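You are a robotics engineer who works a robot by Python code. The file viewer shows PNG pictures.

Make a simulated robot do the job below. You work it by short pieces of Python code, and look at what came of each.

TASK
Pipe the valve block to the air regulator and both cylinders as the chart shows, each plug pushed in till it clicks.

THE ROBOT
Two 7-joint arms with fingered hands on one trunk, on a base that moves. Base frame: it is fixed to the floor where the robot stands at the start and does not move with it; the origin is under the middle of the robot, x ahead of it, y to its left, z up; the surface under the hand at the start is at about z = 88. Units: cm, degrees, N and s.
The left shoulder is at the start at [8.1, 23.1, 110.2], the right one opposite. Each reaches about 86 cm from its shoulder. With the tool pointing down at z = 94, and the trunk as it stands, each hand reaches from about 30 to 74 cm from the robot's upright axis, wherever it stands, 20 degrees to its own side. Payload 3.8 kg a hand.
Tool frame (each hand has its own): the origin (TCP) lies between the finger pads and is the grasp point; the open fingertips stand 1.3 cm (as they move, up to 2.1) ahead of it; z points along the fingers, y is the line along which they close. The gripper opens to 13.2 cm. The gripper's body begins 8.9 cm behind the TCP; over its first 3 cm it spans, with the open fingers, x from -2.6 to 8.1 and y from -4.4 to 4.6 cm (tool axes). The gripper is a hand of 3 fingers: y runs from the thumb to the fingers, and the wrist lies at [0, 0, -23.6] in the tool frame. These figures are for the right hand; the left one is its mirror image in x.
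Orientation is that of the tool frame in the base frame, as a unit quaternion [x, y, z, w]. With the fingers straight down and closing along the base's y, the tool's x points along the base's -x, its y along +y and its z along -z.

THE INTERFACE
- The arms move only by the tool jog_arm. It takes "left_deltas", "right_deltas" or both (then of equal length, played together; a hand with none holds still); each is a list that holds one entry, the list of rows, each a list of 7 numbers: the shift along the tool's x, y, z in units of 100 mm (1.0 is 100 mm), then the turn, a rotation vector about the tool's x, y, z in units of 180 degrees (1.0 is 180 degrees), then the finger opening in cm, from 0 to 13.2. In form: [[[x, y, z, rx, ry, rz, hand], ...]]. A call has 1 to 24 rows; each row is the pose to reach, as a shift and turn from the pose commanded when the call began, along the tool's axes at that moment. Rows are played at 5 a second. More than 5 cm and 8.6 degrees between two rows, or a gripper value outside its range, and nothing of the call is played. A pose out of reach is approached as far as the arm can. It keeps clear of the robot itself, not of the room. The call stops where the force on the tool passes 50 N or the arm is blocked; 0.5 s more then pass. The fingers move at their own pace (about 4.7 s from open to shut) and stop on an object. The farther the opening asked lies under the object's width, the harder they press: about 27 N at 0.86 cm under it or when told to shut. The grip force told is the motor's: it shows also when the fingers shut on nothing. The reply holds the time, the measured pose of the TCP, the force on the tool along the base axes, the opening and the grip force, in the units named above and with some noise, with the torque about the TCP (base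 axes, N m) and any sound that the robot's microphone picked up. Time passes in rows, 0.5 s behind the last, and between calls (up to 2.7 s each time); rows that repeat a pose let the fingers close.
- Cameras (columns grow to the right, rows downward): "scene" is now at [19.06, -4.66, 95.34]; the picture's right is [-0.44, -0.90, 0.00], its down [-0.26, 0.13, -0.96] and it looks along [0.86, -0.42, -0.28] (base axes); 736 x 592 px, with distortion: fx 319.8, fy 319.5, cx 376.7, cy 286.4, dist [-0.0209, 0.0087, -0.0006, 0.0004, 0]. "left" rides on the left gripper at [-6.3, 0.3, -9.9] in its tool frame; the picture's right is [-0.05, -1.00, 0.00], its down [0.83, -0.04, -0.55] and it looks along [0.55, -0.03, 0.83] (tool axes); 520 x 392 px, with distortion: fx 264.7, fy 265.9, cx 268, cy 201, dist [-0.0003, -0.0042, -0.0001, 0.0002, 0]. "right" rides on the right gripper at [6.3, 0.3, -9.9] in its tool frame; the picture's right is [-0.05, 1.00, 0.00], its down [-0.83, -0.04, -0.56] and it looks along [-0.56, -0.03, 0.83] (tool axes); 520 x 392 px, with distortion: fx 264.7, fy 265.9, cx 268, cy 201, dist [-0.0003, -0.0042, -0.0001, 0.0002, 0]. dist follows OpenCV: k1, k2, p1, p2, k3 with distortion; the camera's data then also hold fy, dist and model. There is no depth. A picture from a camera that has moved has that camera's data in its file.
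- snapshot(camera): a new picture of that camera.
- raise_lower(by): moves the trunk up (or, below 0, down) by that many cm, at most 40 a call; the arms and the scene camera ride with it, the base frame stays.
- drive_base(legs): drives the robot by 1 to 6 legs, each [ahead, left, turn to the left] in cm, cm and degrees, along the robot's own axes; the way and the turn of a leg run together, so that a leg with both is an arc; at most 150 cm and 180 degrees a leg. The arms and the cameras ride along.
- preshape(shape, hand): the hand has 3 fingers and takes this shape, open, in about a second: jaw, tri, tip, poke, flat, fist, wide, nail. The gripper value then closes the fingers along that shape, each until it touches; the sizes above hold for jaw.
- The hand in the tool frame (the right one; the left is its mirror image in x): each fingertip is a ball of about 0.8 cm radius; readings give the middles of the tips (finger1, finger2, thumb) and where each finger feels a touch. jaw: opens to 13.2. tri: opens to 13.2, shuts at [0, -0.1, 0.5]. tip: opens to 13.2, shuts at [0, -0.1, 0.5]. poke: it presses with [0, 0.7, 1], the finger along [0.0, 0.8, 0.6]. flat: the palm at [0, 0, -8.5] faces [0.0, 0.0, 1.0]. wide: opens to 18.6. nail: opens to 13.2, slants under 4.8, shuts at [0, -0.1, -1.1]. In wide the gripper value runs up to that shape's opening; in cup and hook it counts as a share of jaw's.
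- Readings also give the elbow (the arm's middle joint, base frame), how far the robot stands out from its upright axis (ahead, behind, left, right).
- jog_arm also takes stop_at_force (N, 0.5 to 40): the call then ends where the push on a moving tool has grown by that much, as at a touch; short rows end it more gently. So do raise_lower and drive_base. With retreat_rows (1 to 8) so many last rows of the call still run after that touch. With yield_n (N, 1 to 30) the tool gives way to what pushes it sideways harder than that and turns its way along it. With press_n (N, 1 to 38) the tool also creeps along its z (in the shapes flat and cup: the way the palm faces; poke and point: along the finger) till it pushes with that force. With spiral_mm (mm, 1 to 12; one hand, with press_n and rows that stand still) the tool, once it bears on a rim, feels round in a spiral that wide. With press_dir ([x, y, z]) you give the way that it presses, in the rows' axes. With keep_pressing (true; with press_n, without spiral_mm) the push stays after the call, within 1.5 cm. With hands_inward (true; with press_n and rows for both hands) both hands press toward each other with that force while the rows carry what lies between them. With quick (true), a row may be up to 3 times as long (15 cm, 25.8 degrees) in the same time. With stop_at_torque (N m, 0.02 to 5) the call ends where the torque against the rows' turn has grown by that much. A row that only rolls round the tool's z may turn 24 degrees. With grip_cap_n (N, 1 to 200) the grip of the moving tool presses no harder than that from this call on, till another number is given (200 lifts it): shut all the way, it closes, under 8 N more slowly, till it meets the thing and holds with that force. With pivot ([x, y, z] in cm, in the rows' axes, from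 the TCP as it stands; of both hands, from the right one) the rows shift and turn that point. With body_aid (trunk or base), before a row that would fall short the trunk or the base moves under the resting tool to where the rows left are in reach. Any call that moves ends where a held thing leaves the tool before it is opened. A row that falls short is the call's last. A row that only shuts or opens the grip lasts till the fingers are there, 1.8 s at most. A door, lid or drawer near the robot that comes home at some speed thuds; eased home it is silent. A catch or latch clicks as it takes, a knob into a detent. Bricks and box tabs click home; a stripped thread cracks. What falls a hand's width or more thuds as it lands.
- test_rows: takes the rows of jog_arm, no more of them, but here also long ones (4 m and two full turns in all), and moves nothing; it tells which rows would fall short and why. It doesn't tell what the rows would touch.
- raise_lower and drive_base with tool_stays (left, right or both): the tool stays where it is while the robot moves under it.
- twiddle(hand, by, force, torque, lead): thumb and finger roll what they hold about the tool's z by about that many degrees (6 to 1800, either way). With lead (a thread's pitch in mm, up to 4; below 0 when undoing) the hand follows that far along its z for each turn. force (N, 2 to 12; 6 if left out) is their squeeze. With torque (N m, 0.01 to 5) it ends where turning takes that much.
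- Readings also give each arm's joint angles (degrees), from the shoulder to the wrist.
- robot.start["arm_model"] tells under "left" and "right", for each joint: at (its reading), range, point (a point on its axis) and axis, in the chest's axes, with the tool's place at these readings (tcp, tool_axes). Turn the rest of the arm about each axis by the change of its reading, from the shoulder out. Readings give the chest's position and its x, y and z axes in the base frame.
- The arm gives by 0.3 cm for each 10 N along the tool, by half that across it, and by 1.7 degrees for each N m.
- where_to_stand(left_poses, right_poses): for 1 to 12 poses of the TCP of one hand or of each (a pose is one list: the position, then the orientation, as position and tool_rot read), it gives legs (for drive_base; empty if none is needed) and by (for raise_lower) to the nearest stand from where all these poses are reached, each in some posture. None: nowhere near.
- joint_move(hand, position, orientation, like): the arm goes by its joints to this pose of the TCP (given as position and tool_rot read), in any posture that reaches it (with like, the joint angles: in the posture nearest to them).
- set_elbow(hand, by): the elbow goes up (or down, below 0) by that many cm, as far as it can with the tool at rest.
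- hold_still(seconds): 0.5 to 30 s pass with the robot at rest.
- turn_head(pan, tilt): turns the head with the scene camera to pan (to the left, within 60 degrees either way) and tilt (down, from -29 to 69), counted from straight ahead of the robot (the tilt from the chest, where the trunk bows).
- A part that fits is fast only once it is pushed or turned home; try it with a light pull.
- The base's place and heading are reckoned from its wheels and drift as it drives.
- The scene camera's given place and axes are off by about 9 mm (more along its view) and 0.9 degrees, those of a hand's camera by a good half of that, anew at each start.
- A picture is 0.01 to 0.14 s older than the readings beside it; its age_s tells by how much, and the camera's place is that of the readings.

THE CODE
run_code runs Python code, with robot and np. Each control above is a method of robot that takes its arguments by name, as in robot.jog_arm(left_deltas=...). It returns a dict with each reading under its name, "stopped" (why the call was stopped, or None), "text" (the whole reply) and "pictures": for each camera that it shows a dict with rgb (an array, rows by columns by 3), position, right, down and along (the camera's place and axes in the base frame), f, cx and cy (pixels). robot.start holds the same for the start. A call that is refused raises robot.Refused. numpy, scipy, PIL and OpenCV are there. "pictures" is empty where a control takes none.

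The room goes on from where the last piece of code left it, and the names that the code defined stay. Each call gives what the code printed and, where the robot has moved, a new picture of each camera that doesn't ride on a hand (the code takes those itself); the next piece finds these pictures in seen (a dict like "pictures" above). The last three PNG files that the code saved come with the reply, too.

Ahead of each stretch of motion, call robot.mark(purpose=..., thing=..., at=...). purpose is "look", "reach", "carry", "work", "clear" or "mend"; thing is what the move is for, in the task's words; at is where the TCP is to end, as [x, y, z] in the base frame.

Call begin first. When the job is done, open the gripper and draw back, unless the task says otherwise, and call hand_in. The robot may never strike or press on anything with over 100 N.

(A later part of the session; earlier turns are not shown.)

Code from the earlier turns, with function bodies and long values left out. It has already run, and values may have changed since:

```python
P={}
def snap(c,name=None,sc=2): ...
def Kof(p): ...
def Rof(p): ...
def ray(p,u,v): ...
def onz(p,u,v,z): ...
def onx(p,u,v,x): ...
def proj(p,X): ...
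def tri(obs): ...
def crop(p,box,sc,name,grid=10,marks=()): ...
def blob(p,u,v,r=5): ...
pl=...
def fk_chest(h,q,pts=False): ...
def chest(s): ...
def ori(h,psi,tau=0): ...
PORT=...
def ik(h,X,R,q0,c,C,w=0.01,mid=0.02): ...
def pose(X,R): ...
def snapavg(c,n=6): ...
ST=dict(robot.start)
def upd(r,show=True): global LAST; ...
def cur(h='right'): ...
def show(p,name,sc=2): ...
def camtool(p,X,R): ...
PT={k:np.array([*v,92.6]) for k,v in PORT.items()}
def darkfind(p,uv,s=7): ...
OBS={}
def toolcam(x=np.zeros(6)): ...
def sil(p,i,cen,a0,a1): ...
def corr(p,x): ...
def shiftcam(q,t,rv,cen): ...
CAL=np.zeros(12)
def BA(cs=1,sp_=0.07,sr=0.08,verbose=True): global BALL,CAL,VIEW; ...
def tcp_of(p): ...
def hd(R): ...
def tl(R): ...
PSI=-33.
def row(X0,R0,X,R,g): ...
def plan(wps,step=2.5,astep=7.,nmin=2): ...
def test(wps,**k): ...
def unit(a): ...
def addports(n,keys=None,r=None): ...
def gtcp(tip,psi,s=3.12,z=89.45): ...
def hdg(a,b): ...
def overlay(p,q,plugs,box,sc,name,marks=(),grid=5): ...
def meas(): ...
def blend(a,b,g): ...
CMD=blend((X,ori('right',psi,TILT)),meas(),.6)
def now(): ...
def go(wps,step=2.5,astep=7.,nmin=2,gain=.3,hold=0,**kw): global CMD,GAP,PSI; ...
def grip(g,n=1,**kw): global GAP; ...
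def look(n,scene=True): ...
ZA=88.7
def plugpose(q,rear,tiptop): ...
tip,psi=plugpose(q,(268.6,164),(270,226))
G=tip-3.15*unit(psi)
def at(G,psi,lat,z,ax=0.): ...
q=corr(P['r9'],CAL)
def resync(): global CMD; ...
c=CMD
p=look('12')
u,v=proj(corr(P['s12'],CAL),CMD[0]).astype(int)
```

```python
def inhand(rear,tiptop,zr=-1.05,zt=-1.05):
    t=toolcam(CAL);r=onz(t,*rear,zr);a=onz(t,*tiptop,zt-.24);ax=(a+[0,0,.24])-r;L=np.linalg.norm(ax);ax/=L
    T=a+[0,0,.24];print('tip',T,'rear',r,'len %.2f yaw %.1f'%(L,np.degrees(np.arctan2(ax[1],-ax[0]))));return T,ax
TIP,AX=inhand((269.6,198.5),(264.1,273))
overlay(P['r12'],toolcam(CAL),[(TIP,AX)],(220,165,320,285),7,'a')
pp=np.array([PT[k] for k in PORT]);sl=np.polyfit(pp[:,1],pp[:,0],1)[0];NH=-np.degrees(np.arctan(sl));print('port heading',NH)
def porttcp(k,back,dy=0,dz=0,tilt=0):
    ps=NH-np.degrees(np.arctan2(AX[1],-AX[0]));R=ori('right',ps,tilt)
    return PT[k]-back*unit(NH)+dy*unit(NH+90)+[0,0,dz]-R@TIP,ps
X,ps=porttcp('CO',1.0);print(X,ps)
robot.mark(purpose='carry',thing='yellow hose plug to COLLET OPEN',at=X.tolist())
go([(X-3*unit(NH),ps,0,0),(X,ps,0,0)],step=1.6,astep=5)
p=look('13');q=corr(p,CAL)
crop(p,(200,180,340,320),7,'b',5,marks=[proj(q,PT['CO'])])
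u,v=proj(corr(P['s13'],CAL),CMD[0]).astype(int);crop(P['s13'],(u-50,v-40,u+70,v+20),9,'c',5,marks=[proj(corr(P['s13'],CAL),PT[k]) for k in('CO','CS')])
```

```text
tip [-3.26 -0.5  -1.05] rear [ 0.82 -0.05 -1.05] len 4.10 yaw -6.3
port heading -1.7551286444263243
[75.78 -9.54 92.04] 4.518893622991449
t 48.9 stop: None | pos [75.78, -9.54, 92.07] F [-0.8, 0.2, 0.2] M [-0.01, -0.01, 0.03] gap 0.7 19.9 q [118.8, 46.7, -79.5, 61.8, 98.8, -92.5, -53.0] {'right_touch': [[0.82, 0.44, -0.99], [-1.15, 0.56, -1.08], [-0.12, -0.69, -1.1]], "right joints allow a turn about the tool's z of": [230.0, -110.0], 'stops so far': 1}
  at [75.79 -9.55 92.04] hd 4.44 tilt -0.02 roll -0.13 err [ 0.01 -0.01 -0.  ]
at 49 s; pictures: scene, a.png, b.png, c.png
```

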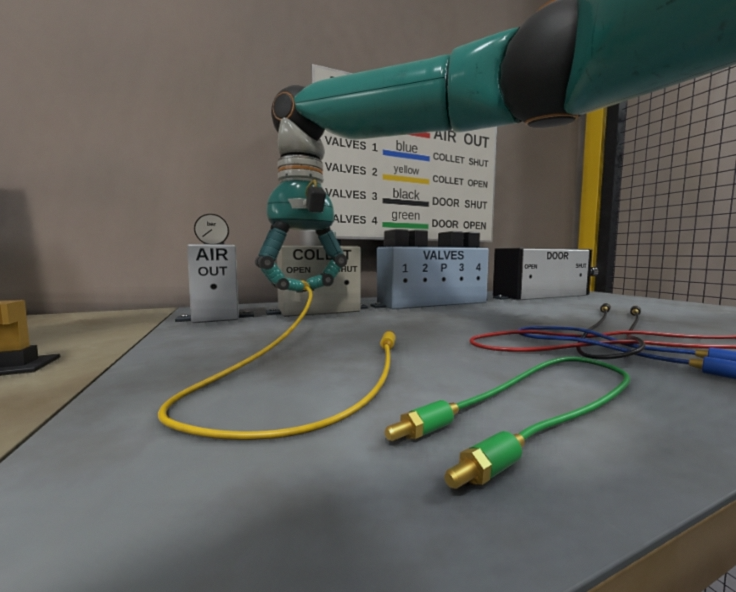

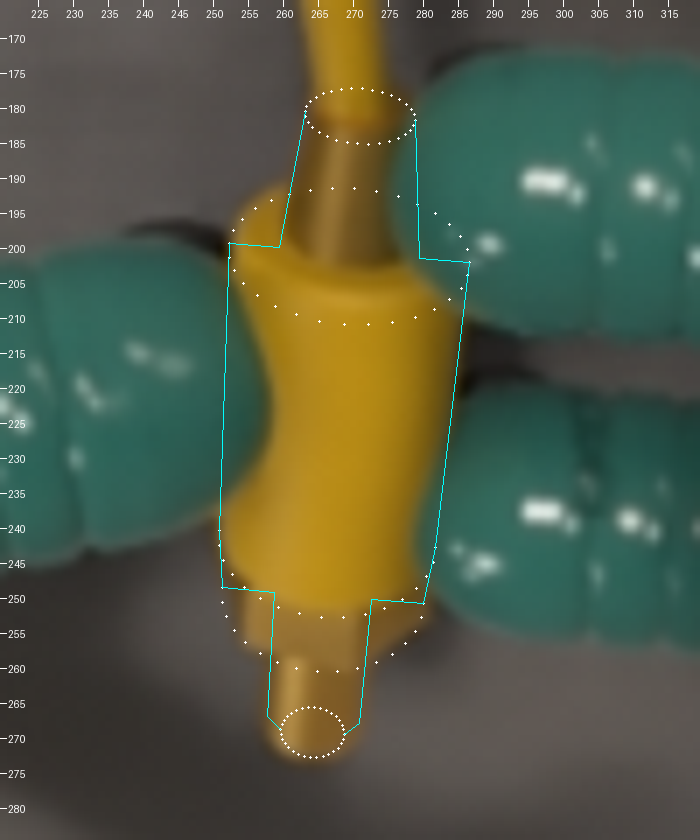

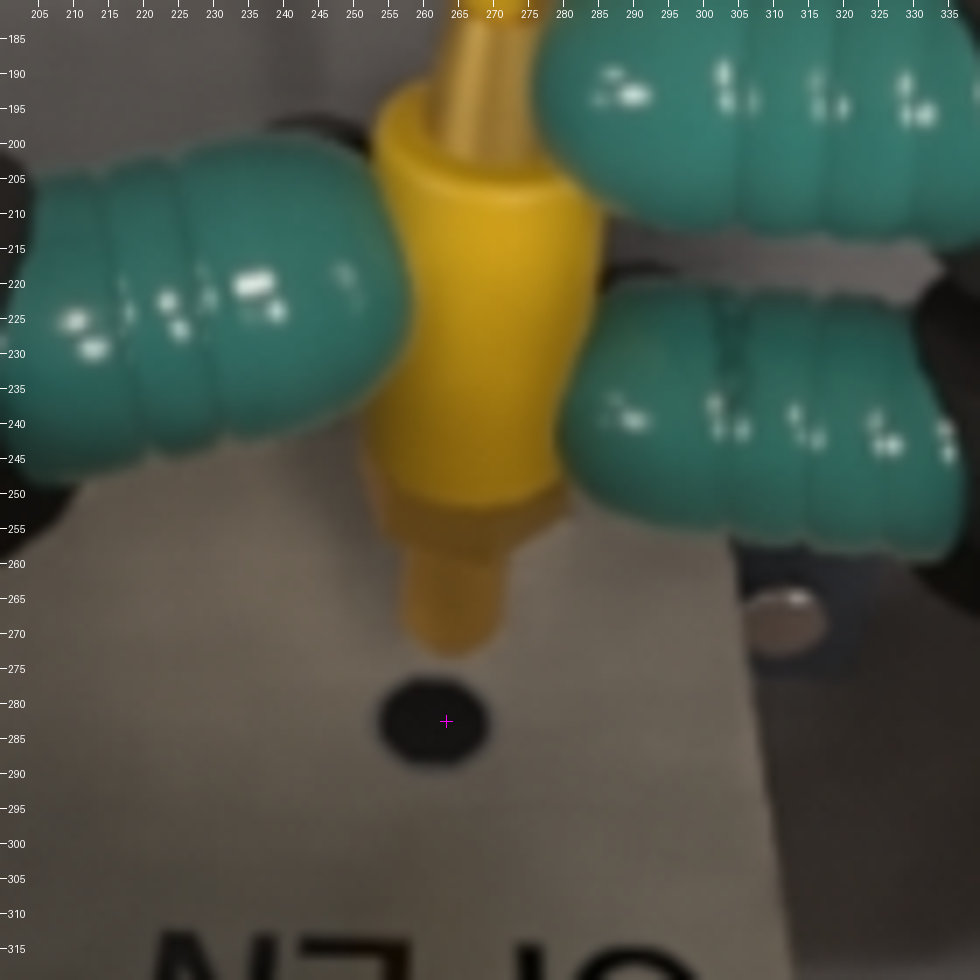

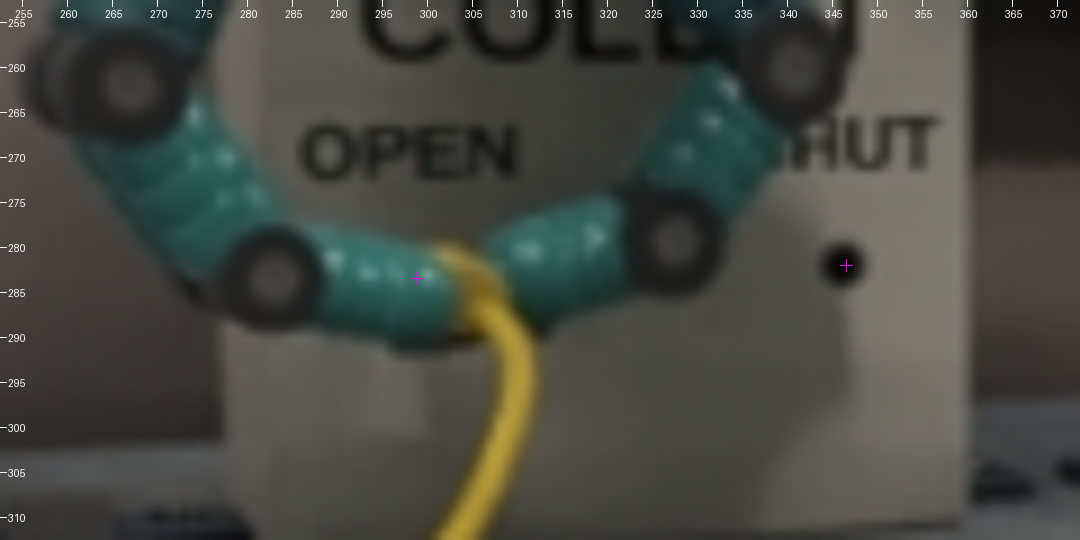

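```python
def portseen(n,k):
    p=P[n];q=corr(p,CAL);uv=proj(q,PT[k]);b=blob(p,*uv,13);OBS.setdefault(n,{})[k]=b
    o,d=ray(q,*b);N=unit(NH);X=o+d*((PT[k]-o)@N)/(d@N);e=X-PT[k]-(p['est'][0]-p['cmd'][0])*np.array([0,1,1])
    print('port px',b,'pred',uv,'dy %.2f dz %.2f'%(e@unit(NH+90),e[2]));return e@unit(NH+90),e[2]
dy,dz=portseen('r13','CO')
robot.mark(purpose='work',thing='yellow plug into COLLET OPEN',at=porttcp('CO',-1.3)[0].tolist())
go([(porttcp('CO',.4,dy,dz)[0],ps,0,0),(porttcp('CO',-.6,dy,dz)[0],ps,0,0)],step=.25,stop_at_force=5)
p=look('14',False);crop(p,(220,180,320,300),7,'a',5,marks=[proj(corr(p,CAL),PT['CO'])])
```

```text
port px [261.48 282.8 ] pred [263.25 282.58] dy -0.09 dz 0.02
t 51.0 stop: None | pos [77.26, -9.54, 91.94] F [-3.1, -2.0, -0.5] M [-0.01, -0.02, -0.03] gap 0.67 20.6 q [118.9, 43.7, -79.4, 55.0, 98.2, -93.0, -57.2] {'right_touch': [[0.96, 0.46, -0.98], [-1.03, 0.5, -1.11], [-0.15, -0.73, -1.12]], "right joints allow a turn about the tool's z of": [230.0, -110.0], 'stops so far': 1}
  at [77.24 -9.57 91.98] hd 4.74 tilt -0.10 roll -0.17 err [-0.13  0.1  -0.08]
at 51 s; pictures: scene, a.png
```

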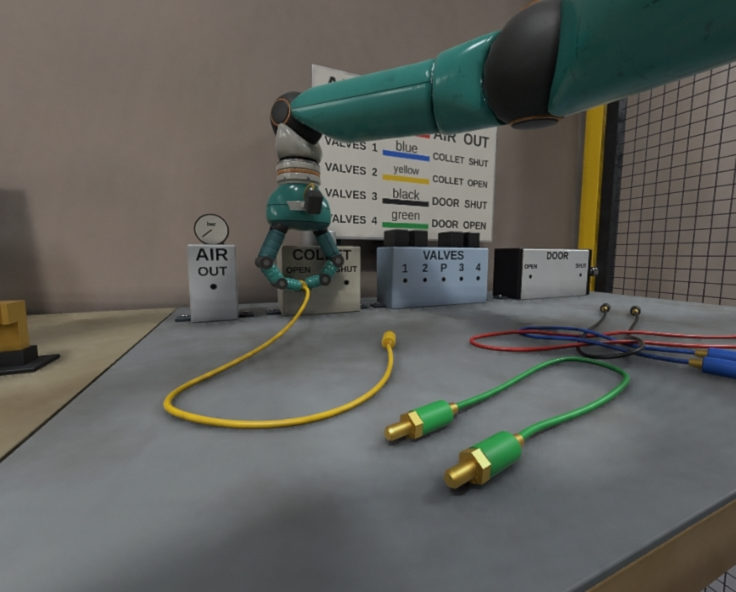

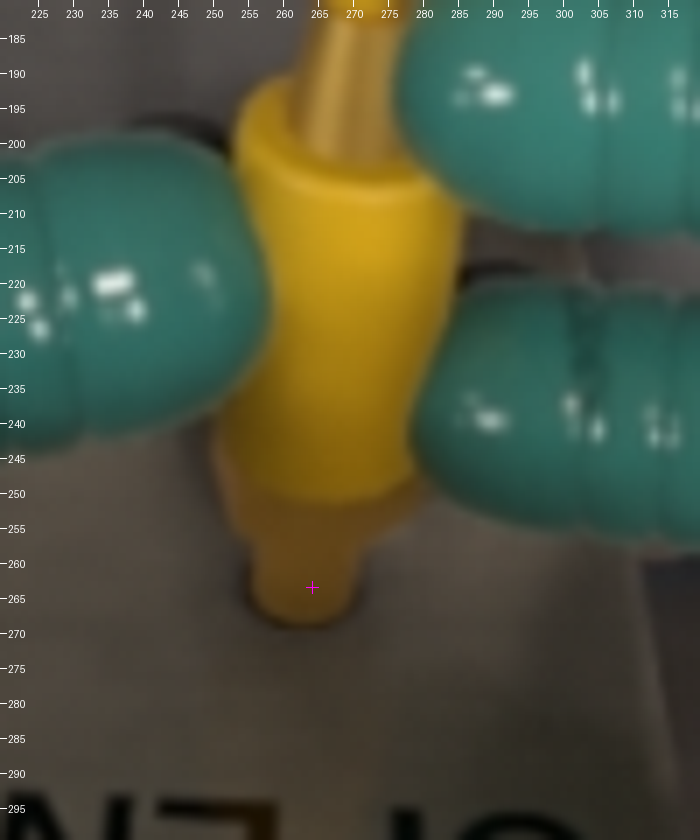

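```python
dy-=.1
r=go([(porttcp('CO',-1.6,dy,dz)[0],ps,0,0)],step=.15,stop_at_force=16,gain=0)
print(r['text'][r['text'].find('right_position'):])
p=look('15',False);crop(p,(200,170,340,300),7,'a',5,marks=[proj(corr(p,CAL),PT['CO'])])
```

```text
t 53.2 stop: None | pos [78.2, -9.64, 92.14] F [-9.9, 0.6, -1.7] M [0.03, -0.07, -0.04] gap 0.66 19.7 q [119.1, 41.6, -79.3, 50.2, 97.8, -93.5, -60.2] {'right_touch': [[0.94, 0.59, -1.02], [-1.08, 0.53, -1.13], [-0.11, -0.63, -1.09]], "right joints allow a turn about the tool's z of": [230.0, -110.0], 'heard': 'snap', 'stops so far': 1}
  at [78.15 -9.75 92.11] hd 4.99 tilt -0.18 roll -0.15 err [-0.22  0.06  0.05]
right_position: [78.2, -9.64, 92.14]
right_tool_rot: [-0.044, 0.999, -0.001, -0.001]
right_wrist_force: [-9.9, 0.6, -1.7]
right_moment: [0.03, -0.07, -0.04]
right_finger_gap: 0.66
right_grasp_force: 19.7
right_shape: nail
right_fingertips: [[1.21, 1.01, -1.11], [-1.22, 1.0, -1.07], [-0.03, -1.29, -1.29]]
right_touch: [[0.94, 0.59, -1.02], [-1.08, 0.53, -1.13], [-0.11, -0.63, -1.09]]
right_joint angles: [119.1, 41.6, -79.3, 50.2, 97.8, -93.5, -60.2]
right_elbow: [52.11, -24.08, 113.43]
right joints allow a turn about the tool's z of: [230.0, -110.0]
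trunk travel left (down, up): [-38.2, 10.0]
robot x, y, heading: [11.86, 5.09, 0.3]
stands out: [71.2, 28.0, 32.8, 36.0]
chest position: [15.81, 4.87, 108.08]
chest axes: [[0.8993, 0.0017, -0.4374], [-0.0019, 1.0, 0.0], [0.4374, 0.0008, 0.8993]]
head pan, tilt: [-25.0, 6.0]
heard: snap
stops so far: 1
at 53 s; pictures: scene, a.png
```

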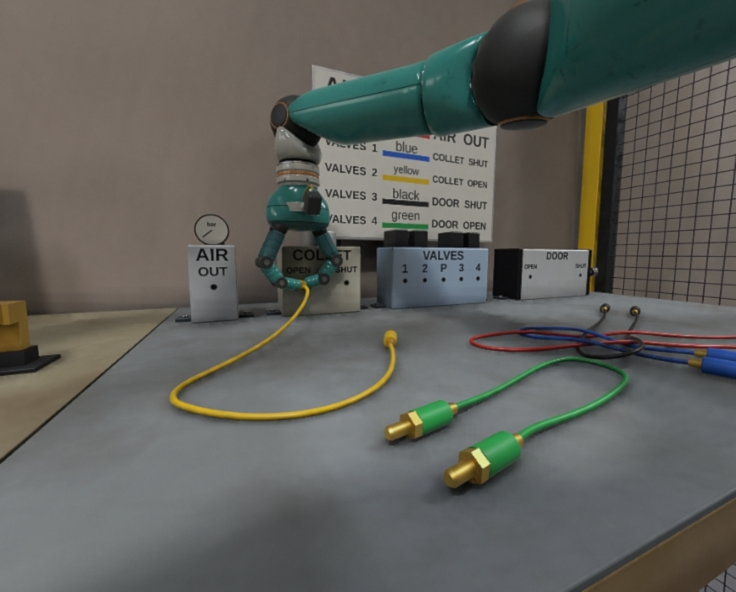

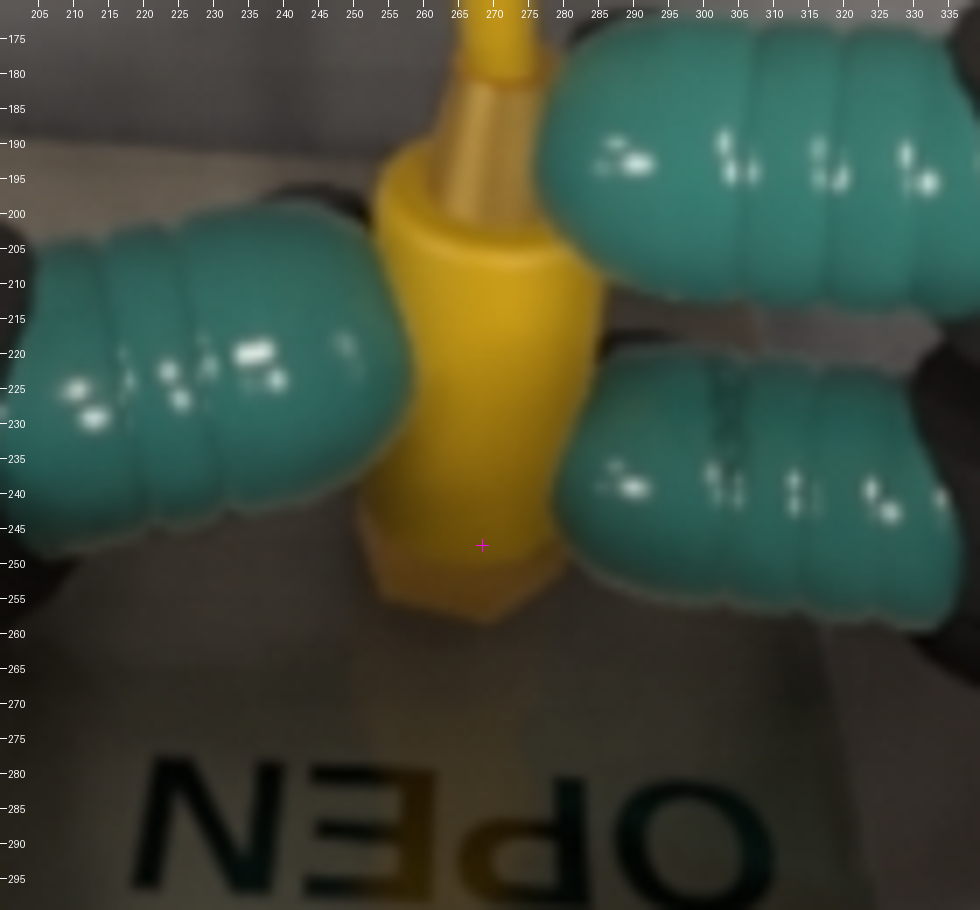

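```python
r=go([(porttcp('CO',-1.05,dy,dz)[0],ps,0,0)],step=.2,gain=0,hold=2)
p=look('16');crop(p,(220,180,320,280),5,'a',5)
crop(P['s16'],(360,315,420,370),10,'b',5)
```

```text
t 54.4 stop: None | pos [77.94, -9.73, 91.93] F [3.2, 0.6, -1.0] M [-0.01, 0.05, 0.01] gap 0.63 20.2 q [119.0, 42.4, -79.1, 51.6, 97.7, -93.3, -59.3] {'right_mean force': [3.54, 1.39, -0.64], 'right_touch': [[0.89, 0.49, -1.05], [-1.06, 0.52, -1.08], [-0.15, -0.65, -1.09]], "right joints allow a turn about the tool's z of": [230.0, -110.0], 'stops so far': 1}
  at [78.05 -9.76 92.07] hd 4.90 tilt -0.02 roll -0.12 err [0.23 0.02 0.01]
at 54 s; pictures: scene, a.png, b.png
```

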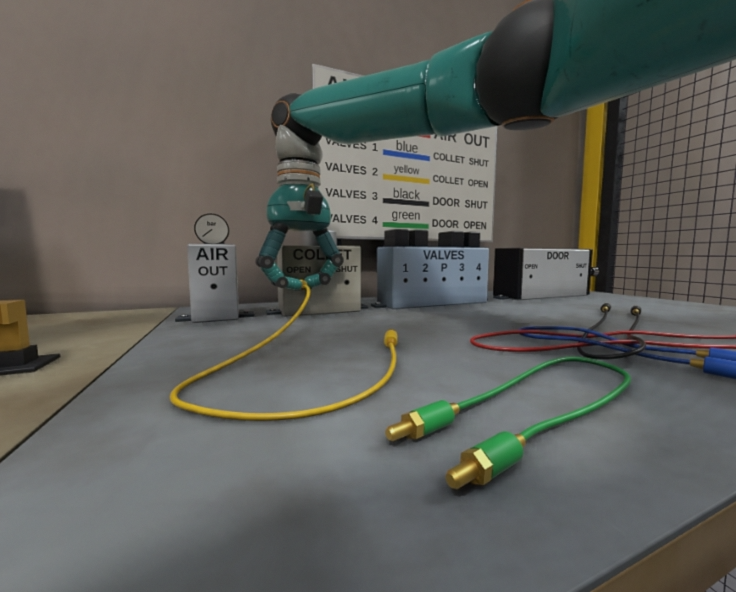

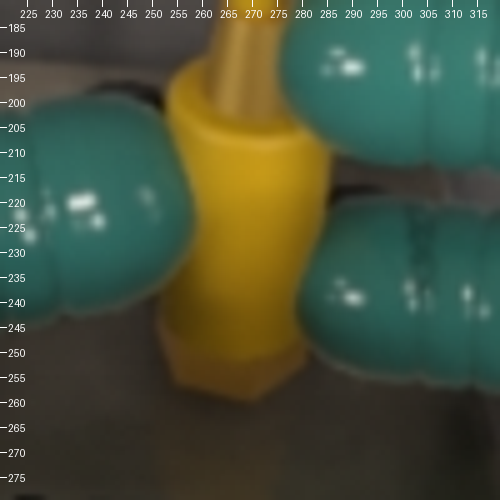

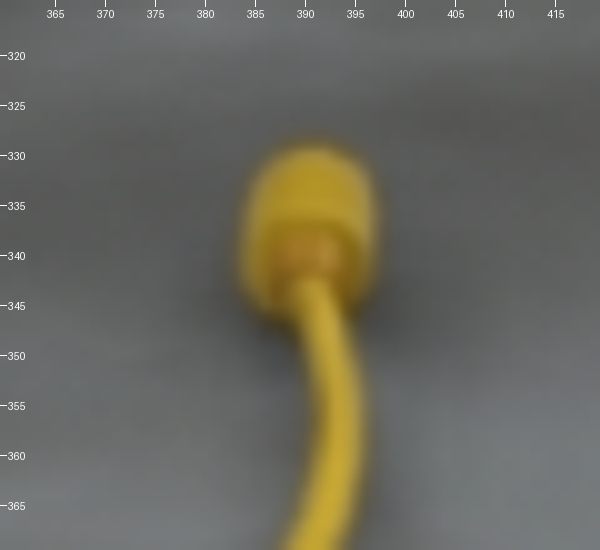

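```python
qs=corr(P['s16'],CAL);rear=onz(qs,390,340,ZA);psi=hdg(onz(qs,390.8,335,ZA),rear);print(rear,psi)
G=rear+.85*unit(psi)
def release(nxt,g=2.3):
    X=CMD[0].copy();N=unit(NH)
    return [(X+.1*N,PSI,0,g),(X-.6*N+[0,0,1.6],PSI,0,g),(X-2.5*N+[0,0,3.5],PSI,0,g)]+nxt
robot.mark(purpose='clear',thing='yellow plug in COLLET OPEN',at=(CMD[0]+[-2.5,0,3.5]).tolist())
grip(2.3)
robot.mark(purpose='reach',thing='second yellow plug',at=at(G,psi,0,87.6).tolist())
go(release([(at(G,psi,0,94.5,1.5),psi,0,2.5),(at(G,psi,0,90.5),psi,0,2.5)])[1:],step=2)
p=look('17');show(p,'a')
overlay(p,corr(p,CAL),[(rear+4*unit(psi),unit(psi))],(210,140,330,260),7,'b')
```

```text
[ 59.95 -14.99  88.7 ] -29.84118139660269
t 56.0 stop: None | pos [77.93, -9.73, 91.93] F [0.1, 0.2, 0.4] M [0.01, -0.03, 0.01] gap 2.29 0.0 q [119.0, 42.2, -79.1, 51.3, 97.7, -93.4, -59.5] {'right_mean force': [0.25, -0.13, -0.15], "right joints allow a turn about the tool's z of": [230.0, -110.0], 'stops so far': 1}
  tips [[1.14, 1.93, -1.1], [-1.2, 1.88, -1.11], [-0.03, -2.05, -1.14]]
t 59.0 stop: None | pos [60.62, -15.62, 90.5] F [0.4, 0.1, 0.8] M [0.02, 0.0, 0.02] gap 2.38 0.0 q [114.3, 73.9, -78.8, 110.0, 100.7, -86.8, 1.3] {"right joints allow a turn about the tool's z of": [170.0, -170.0], 'stops so far': 1}
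  at [ 60.64 -15.52  90.46] hd -29.71 tilt 0.16 roll -0.34 err [-0.05 -0.11 -0.04]
at 59 s; pictures: scene, a.png, b.png
```

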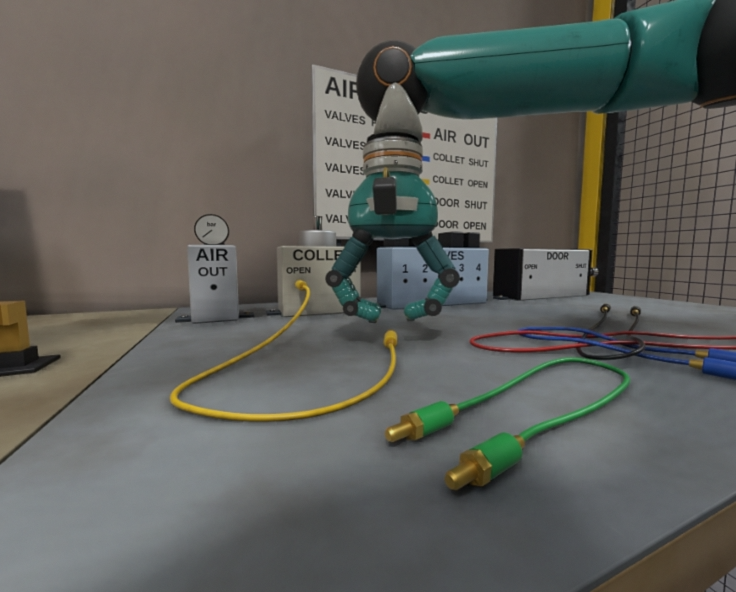

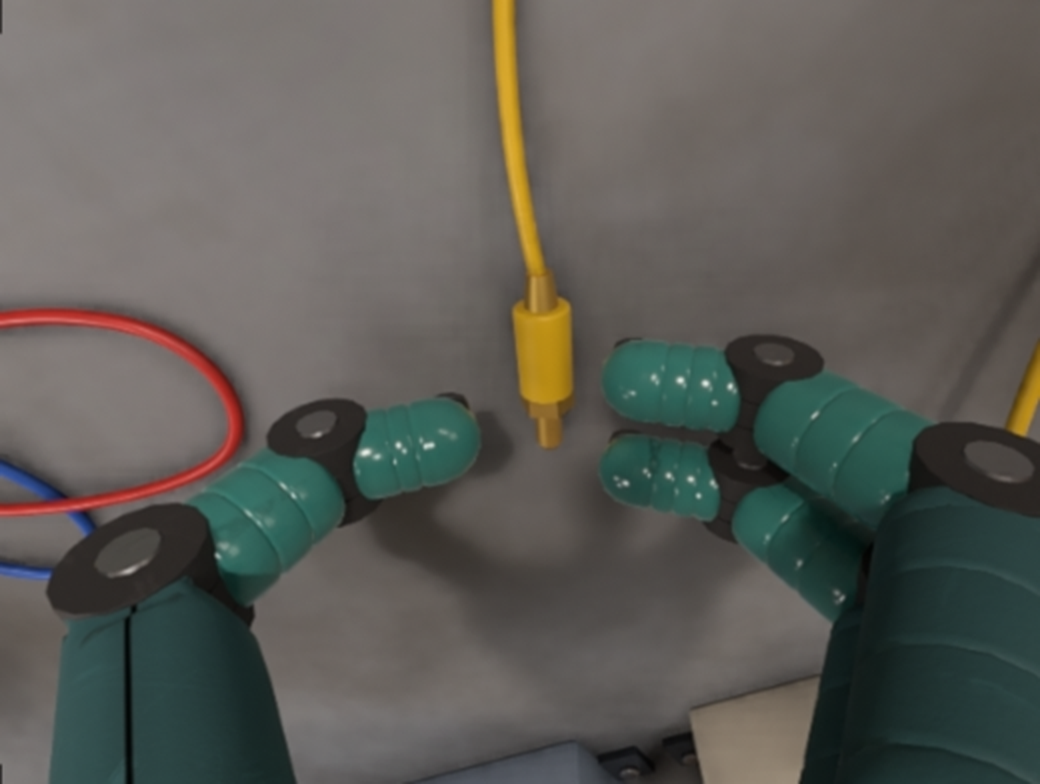

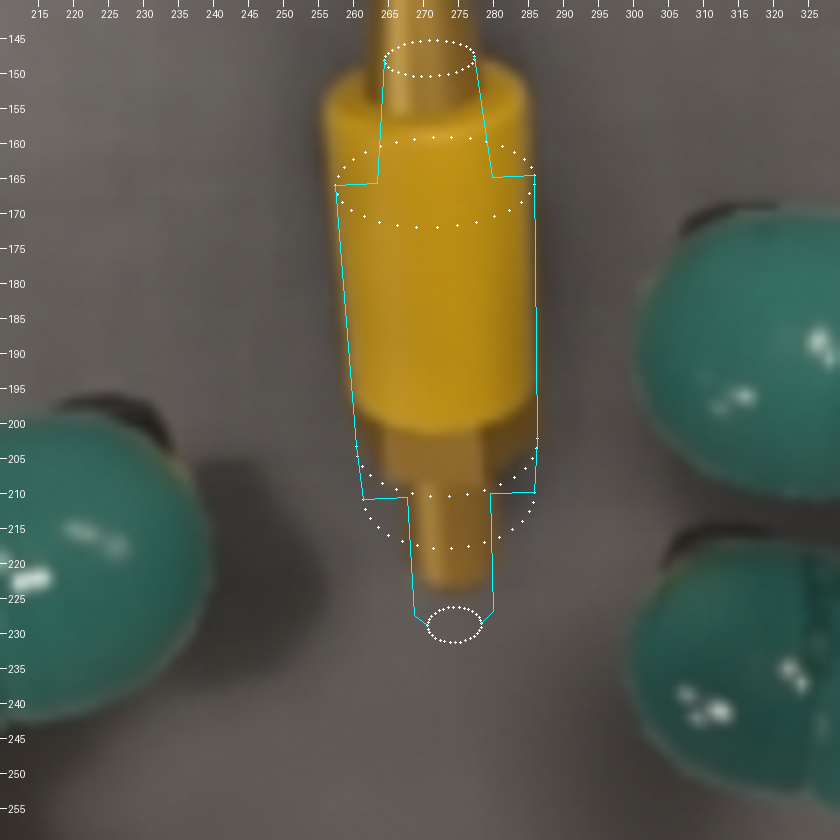

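```python
PLUG=[(0,.24),(.1,.33),(1.33,.33),(1.33,.66),(1.85,.69),(4.1,.69),(4.1,.4),(4.95,.3)]
def plugpose(q,rear,tiptop):
    r=onz(q,*rear,ZA);t=onz(q,*tiptop,ZA+.24);psi=hdg(t,r);T=(r+4.1*unit(psi)+t-[0,0,.24])/2
    print('len',np.linalg.norm((t-r)[:2]).round(2),'psi',round(psi,1),'tip',T);return T,psi
def near(psi): return psi+360*round((PSI-psi)/360)
def pinch():
    global CMD
    c=CMD;grip(0,2,press_n=3,grip_cap_n=5);m=meas()[0];CMD=(np.array([c[0][0],c[0][1],m[2]-.08]),c[1])
def lift():
    go([(CMD[0]+[0,0,1.0],PSI,0,0)],step=.6)
    if not LAST['stopped']:go([(CMD[0]+[0,0,1.2],PSI,0,0)],step=.4,grip_cap_n=20)
def pick(tip,psi,s=3.22):
    psi=near(psi);G=tip-s*unit(psi)
    go([(at(G,psi,.1,89.0),psi,0,2.4),(at(G,psi,.1,87.6),psi,0,2.4)],step=.6,stop_at_force=7)
    if ST['right_position'][2]>87.9: print('HIGH');return False
    pinch();return True
tip,psi=plugpose(corr(P['r17'],CAL),(270.4,153.3),(274.3,223.6))
if pick(tip,psi):
    robot.mark(purpose='carry',thing='yellow plug to VALVES 2',at=porttcp('V2',1)[0].tolist())
    lift()
p=look('18',False);overlay(p,toolcam(CAL),[(TIP,AX)],(220,165,320,285),7,'a')
```

```text
len 4.06 psi -29.2 tip [ 62.95 -16.7   88.7 ]
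t 60.7 stop: None | pos [60.29, -15.02, 87.76] F [0.7, 0.9, 2.9] M [0.05, -0.06, 0.01] gap 2.42 0.0 q [111.2, 73.2, -79.4, 111.7, 97.8, -83.5, 2.4] {'right_touch': [[1.16, 1.57, -0.3], [-1.2, 1.64, -0.3], [0.03, -2.21, -0.26]], "right joints allow a turn about the tool's z of": [170.0, -170.0], 'stops so far': 1}
  at [ 60.3  -15.03  87.71] hd -29.20 tilt 0.09 roll 0.38 err [0.11 0.01 0.11]
t 62.4 stop: None | pos [60.26, -15.06, 87.74] F [-1.0, 0.1, 3.8] M [0.01, -0.03, 0.03] gap 0.91 5.3 q [111.2, 73.2, -79.4, 111.7, 97.7, -83.6, 2.4] {'right_mean force': [-0.12, -0.46, 2.93], 'right_touch': [[0.91, 0.73, -0.85], [-1.26, 0.67, -0.82], [-0.04, -1.03, -0.88]], "right joints allow a turn about the tool's z of": [170.0, -170.0], 'stops so far': 1}
  tips [[1.21, 1.08, -1.15], [-1.11, 1.09, -1.04], [-0.02, -1.57, -1.18]]
t 63.4 stop: None | pos [60.16, -15.07, 88.53] F [0.0, -0.1, 0.1] M [0.04, -0.02, -0.03] gap 0.83 3.3 q [111.9, 73.5, -78.9, 111.6, 98.6, -84.5, 2.3] {'right_touch': [[0.78, 0.57, -1.0], [-1.07, 0.48, -1.07], [0.04, -0.75, -1.1]], "right joints allow a turn about the tool's z of": [170.0, -170.0], 'stops so far': 1}
  at [ 60.22 -15.05  88.47] hd -29.19 tilt -0.01 roll 0.37 err [-0.01 -0.01 -0.14]
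t 64.7 stop: None | pos [60.18, -14.97, 89.75] F [0.0, -0.9, 0.0] M [-0.02, -0.04, -0.01] gap 0.68 14.1 q [113.0, 73.2, -78.2, 110.9, 99.7, -86.3, 2.1] {'right_touch': [[0.85, 0.38, -1.16], [-1.17, 0.49, -1.09], [-0.06, -0.73, -1.12]], "right joints allow a turn about the tool's z of": [170.0, -170.0], 'stops so far': 1}
  at [ 60.24 -14.95  89.75] hd -29.26 tilt 0.19 roll -0.20 err [ 0.02  0.09 -0.02]
at 65 s; pictures: scene, a.png
```

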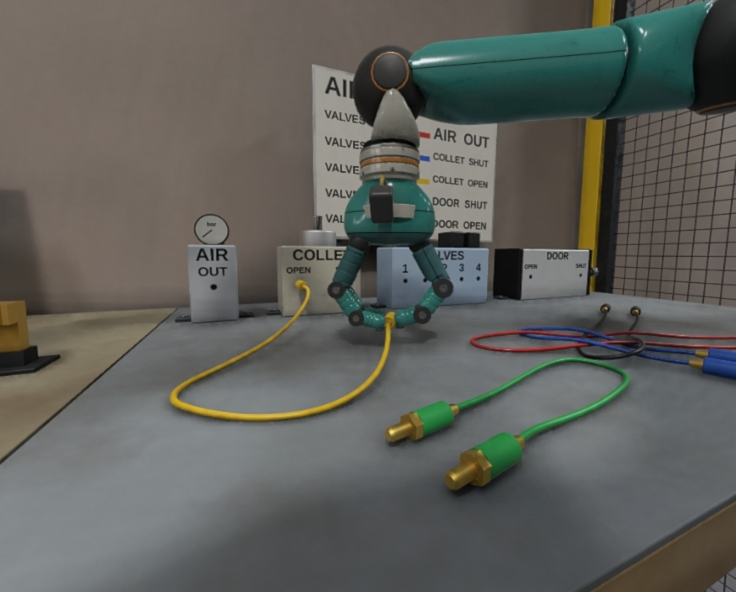

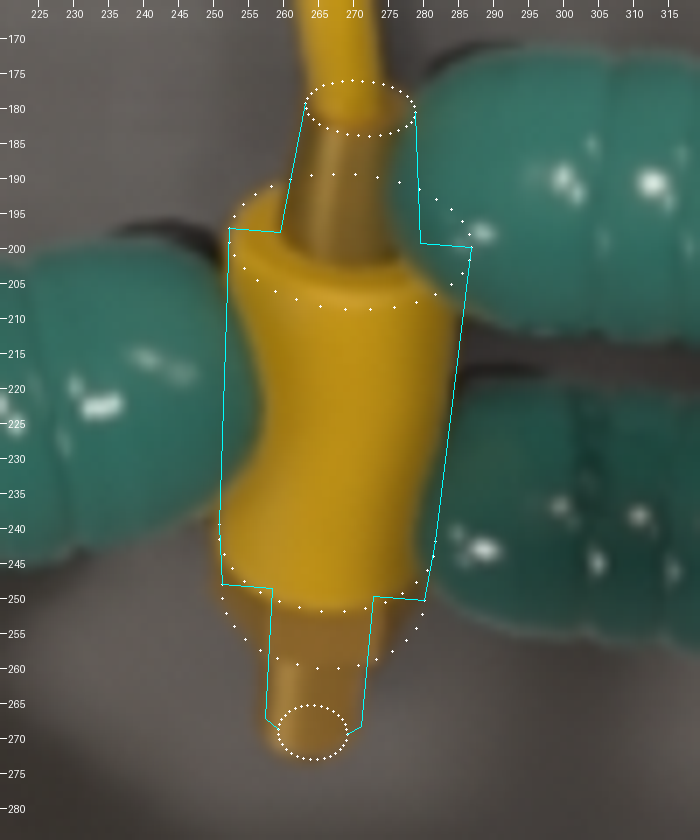

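```python
X,ps=porttcp('V2',.9,-.15)
go([(X-4*unit(NH)+[0,1,.3],ps,0,0),(X,ps,0,0)],step=1.8,astep=5)
def portview(n,k):
    p=look(n);overlay(p,toolcam(CAL),[(TIP,AX)],(210,170,330,330),6,'a',marks=[proj(corr(p,CAL),PT[k])]);return portseen('r'+n,k)
dy,dz=portview('19','V2');show(P['r19'],'b')
```

```text
t 68.2 stop: None | pos [75.29, -31.82, 91.89] F [1.0, 0.4, -0.1] M [-0.02, -0.02, 0.03] gap 0.68 13.9 q [111.1, 68.1, -76.3, 60.6, 97.4, -93.5, -76.6] {'right_touch': [[0.9, 0.55, -1.13], [-1.0, 0.45, -1.03], [-0.1, -0.65, -1.09]], "right joints allow a turn about the tool's z of": [250.0, -90.0], 'stops so far': 1}
  at [ 75.21 -31.83  91.89] hd 4.50 tilt -0.01 roll -0.11 err [ 0.04  0.15 -0.08]
port px [262.53 281.11] pred [264.65 281.77] dy -0.14 dz -0.02
at 68 s; pictures: scene, a.png, b.png
```

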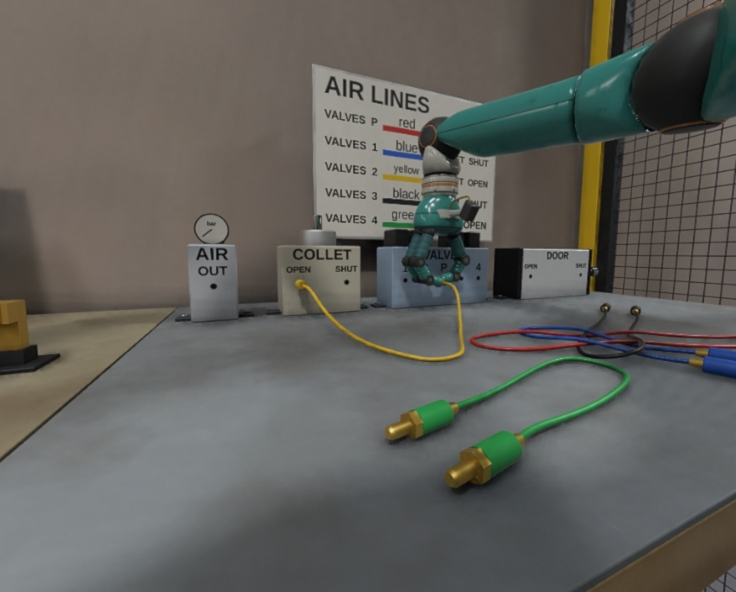

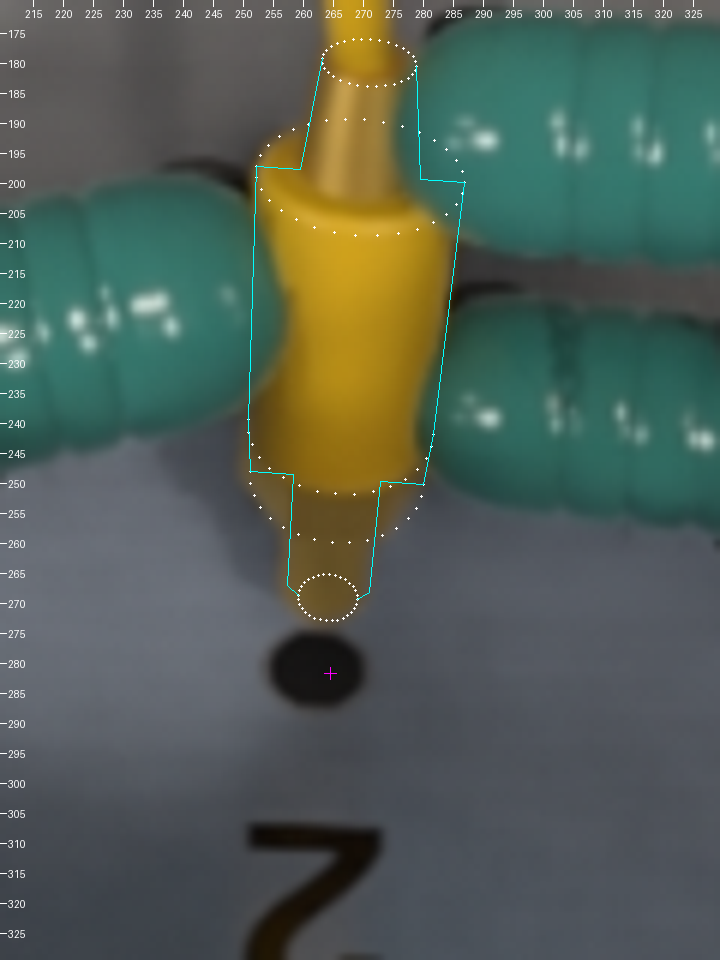

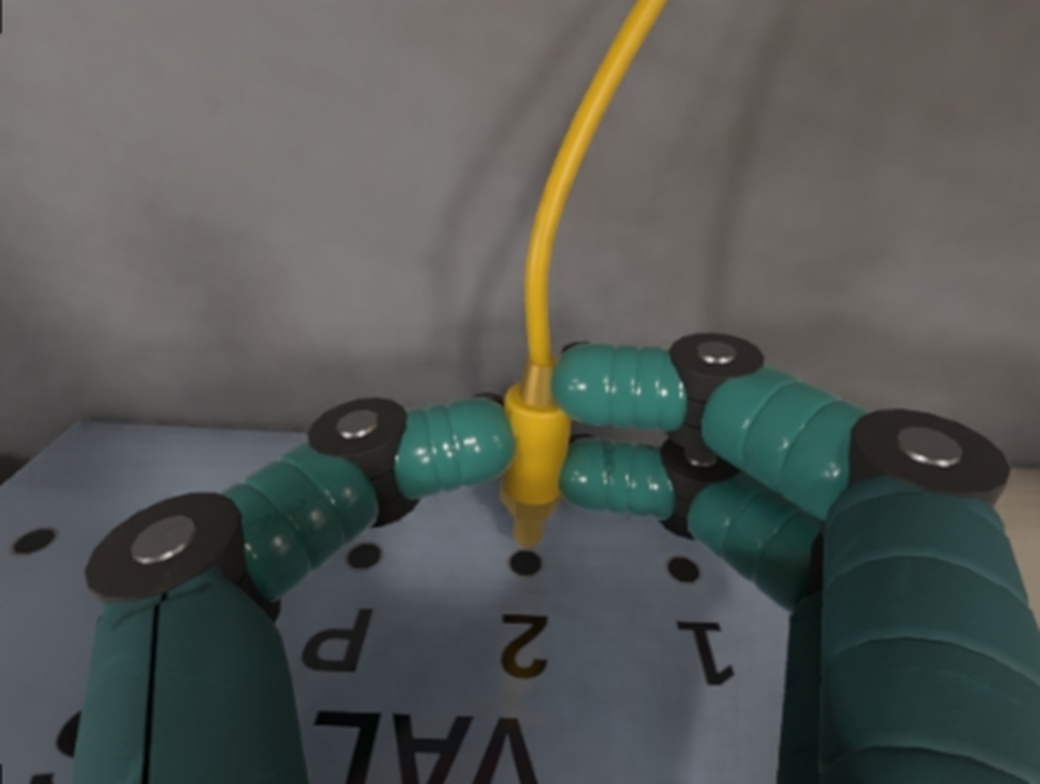

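```python
def insert(k,dy,dz,thing):
    f=lambda b:(porttcp(k,b,dy,dz)[0],porttcp(k,b)[1],0,0)
    robot.mark(purpose='work',thing=thing,at=f(-1.3)[0].tolist())
    r=go([f(.4),f(-.6)],step=.25,stop_at_force=6,gain=0)
    if r['stopped'] or r['right_wrist_force'][0]<-6:return False
    r=go([f(-1.6)],step=.17,stop_at_force=16,gain=0)
    if 'heard' not in r:return False
    r=go([f(-.95)],step=.2,gain=0,hold=1);return True
ok=insert('V2',dy,dz,'yellow plug into VALVES 2');print(ok)
p=look('20');overlay(p,toolcam(CAL),[(TIP,AX)],(210,170,330,300),5,'a')
```

```text
t 70.0 stop: None | pos [76.57, -31.85, 91.97] F [-4.6, 1.3, -0.5] M [-0.01, -0.07, -0.02] gap 0.6 19.8 q [111.7, 64.8, -76.3, 54.2, 96.6, -94.1, -79.7] {'right_touch': [[0.88, 0.54, -1.07], [-1.09, 0.49, -1.02], [-0.12, -0.67, -1.17]], "right joints allow a turn about the tool's z of": [250.0, -90.0], 'stops so far': 1}
  at [ 76.56 -31.94  92.02] hd 4.50 tilt -0.07 roll -0.13 err [-0.1   0.08  0.06]
t 71.7 stop: None | pos [77.3, -31.97, 91.8] F [-10.2, 2.1, 1.2] M [0.0, -0.1, 0.01] gap 0.6 19.8 q [112.1, 62.6, -76.3, 49.7, 96.1, -94.4, -82.1] {'right_touch': [[0.88, 0.58, -1.01], [-1.07, 0.45, -1.08], [-0.04, -0.72, -1.16]], "right joints allow a turn about the tool's z of": [250.0, -90.0], 'heard': 'snap', 'stops so far': 1}
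  at [ 77.31 -31.99  91.89] hd 4.66 tilt -0.11 roll 0.04 err [-0.35  0.05 -0.07]
t 73.3 stop: None | pos [77.3, -31.99, 91.94] F [6.5, 0.5, 1.1] M [0.05, 0.05, 0.02] gap 0.53 19.8 q [111.9, 63.4, -76.0, 51.5, 96.1, -94.3, -81.0] {'right_touch': [[0.99, 0.37, -0.97], [-1.11, 0.53, -1.01], [-0.11, -0.73, -1.03]], "right joints allow a turn about the tool's z of": [250.0, -90.0], 'stops so far': 1}
  at [ 77.28 -31.99  92.01] hd 4.59 tilt 0.10 roll 0.00 err [0.26 0.04 0.06]
True
at 73 s; pictures: scene, a.png
```

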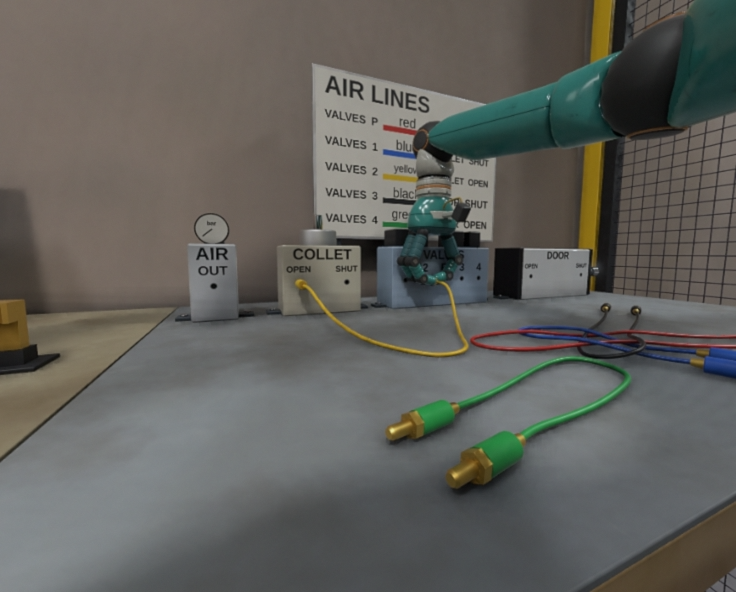

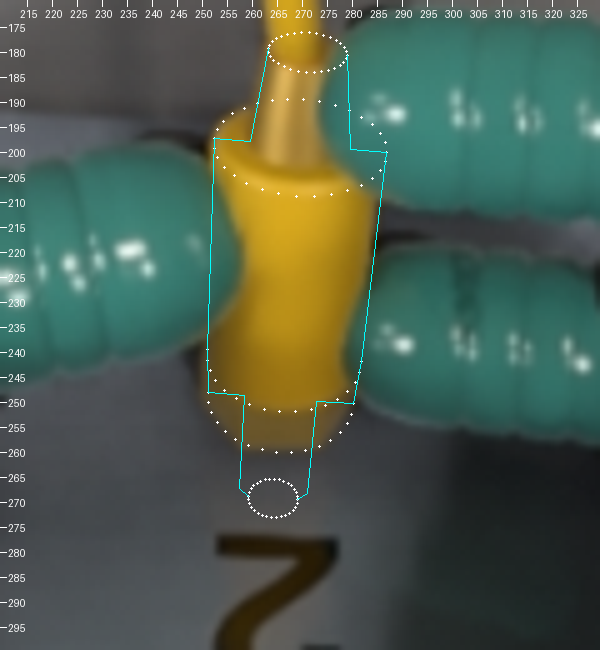

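```python
for k in('V1','VP','V4'):OBS['r19'][k]=blob(P['r19'],*proj(corr(P['r19'],CAL),PT[k]),13)
del OBS['r19']['VP']
BA(verbose=False)
for k in PORT:print(k,PT[k],end=' ')
pp=np.array([PT[k] for k in PORT]);NH=-np.degrees(np.arctan(np.polyfit(pp[:,1],pp[:,0],1)[0]));print(NH)
TIP,AX=inhand((269.6,198.5),(263.6,273))
PLG={}
for k,(a,b) in pl.items():
    A=onz(VIEW['r0'],*a,ZA);B=onz(VIEW['r0'],*b,ZA);PLG[k]=((A+B)/2+2.48*unit(hdg(A,B)),hdg(A,B));print(k,PLG[k])
print('edge',onz(VIEW['r0'],100,31,88),onz(VIEW['r0'],500,23,88))
crop(P['r2'],(45,110,185,200),9,'a')
tip,psi=PLG['red2'];G=tip-3.22*unit(psi)
w=release([([60,-46,98],-55,0,5.5),(at(G,psi,3.1,95.5),psi,0,8.5),(at(G,psi,3.1,92),psi,0,8.5)])[1:]
test(w)
```

```text
cal [ 0.36 -0.09  0.09 -0.52  0.11 -0.05  0.45 -0.28  0.22  0.12  0.22 -0.14  0.84  0.02  0.08  0.04] 
sd [0.04 0.04 0.06 0.12 0.12 0.12 0.12 0.19 0.11 0.18 0.13 0.14 0.02 0.1  0.14 0.11]
AIR [80.49  1.81 93.08] CO [80.11 -9.89 93.06] CS [ 79.82 -17.48  93.04] V1 [ 79.48 -28.19  93.02] V2 [ 79.34 -32.19  93.02] VP [ 79.21 -36.2   93.01] V3 [ 79.08 -40.21  93.  ] V4 [ 78.94 -44.22  93.  ] DO [ 78.48 -58.26  92.97] DS [ 77.97 -74.37  92.94] -1.9014473292933076
tip [-3.25 -0.53 -1.05] rear [ 0.82 -0.05 -1.05] len 4.10 yaw -6.7
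red1 (array([ 38.38, -59.84,  88.7 ]), -114.49112270616638)
red2 (array([ 42.02, -61.54,  88.7 ]), -114.28479808657698)
blue1 (array([ 39.63, -40.02,  88.7 ]), -164.43740786792313)
blue2 (array([ 38.64, -36.04,  88.7 ]), -165.63108806158067)
blk1 (array([ 60.4 , -62.15,  88.7 ]), -66.00045432313983)
blk2 (array([ 64.02, -60.46,  88.7 ]), -65.20018129252458)
edge [ 34.33 -59.91  88.  ] [ 35.87 -13.45  88.  ]
29 rows; every row is in reach
right fingertips at the last pose, as now bent (base frame): [[47.6, -59.2, 93.1], [46.7, -61.4, 93.1], [45.1, -59.4, 93.2]]
at 73 s; pictures: scene, a.png
```

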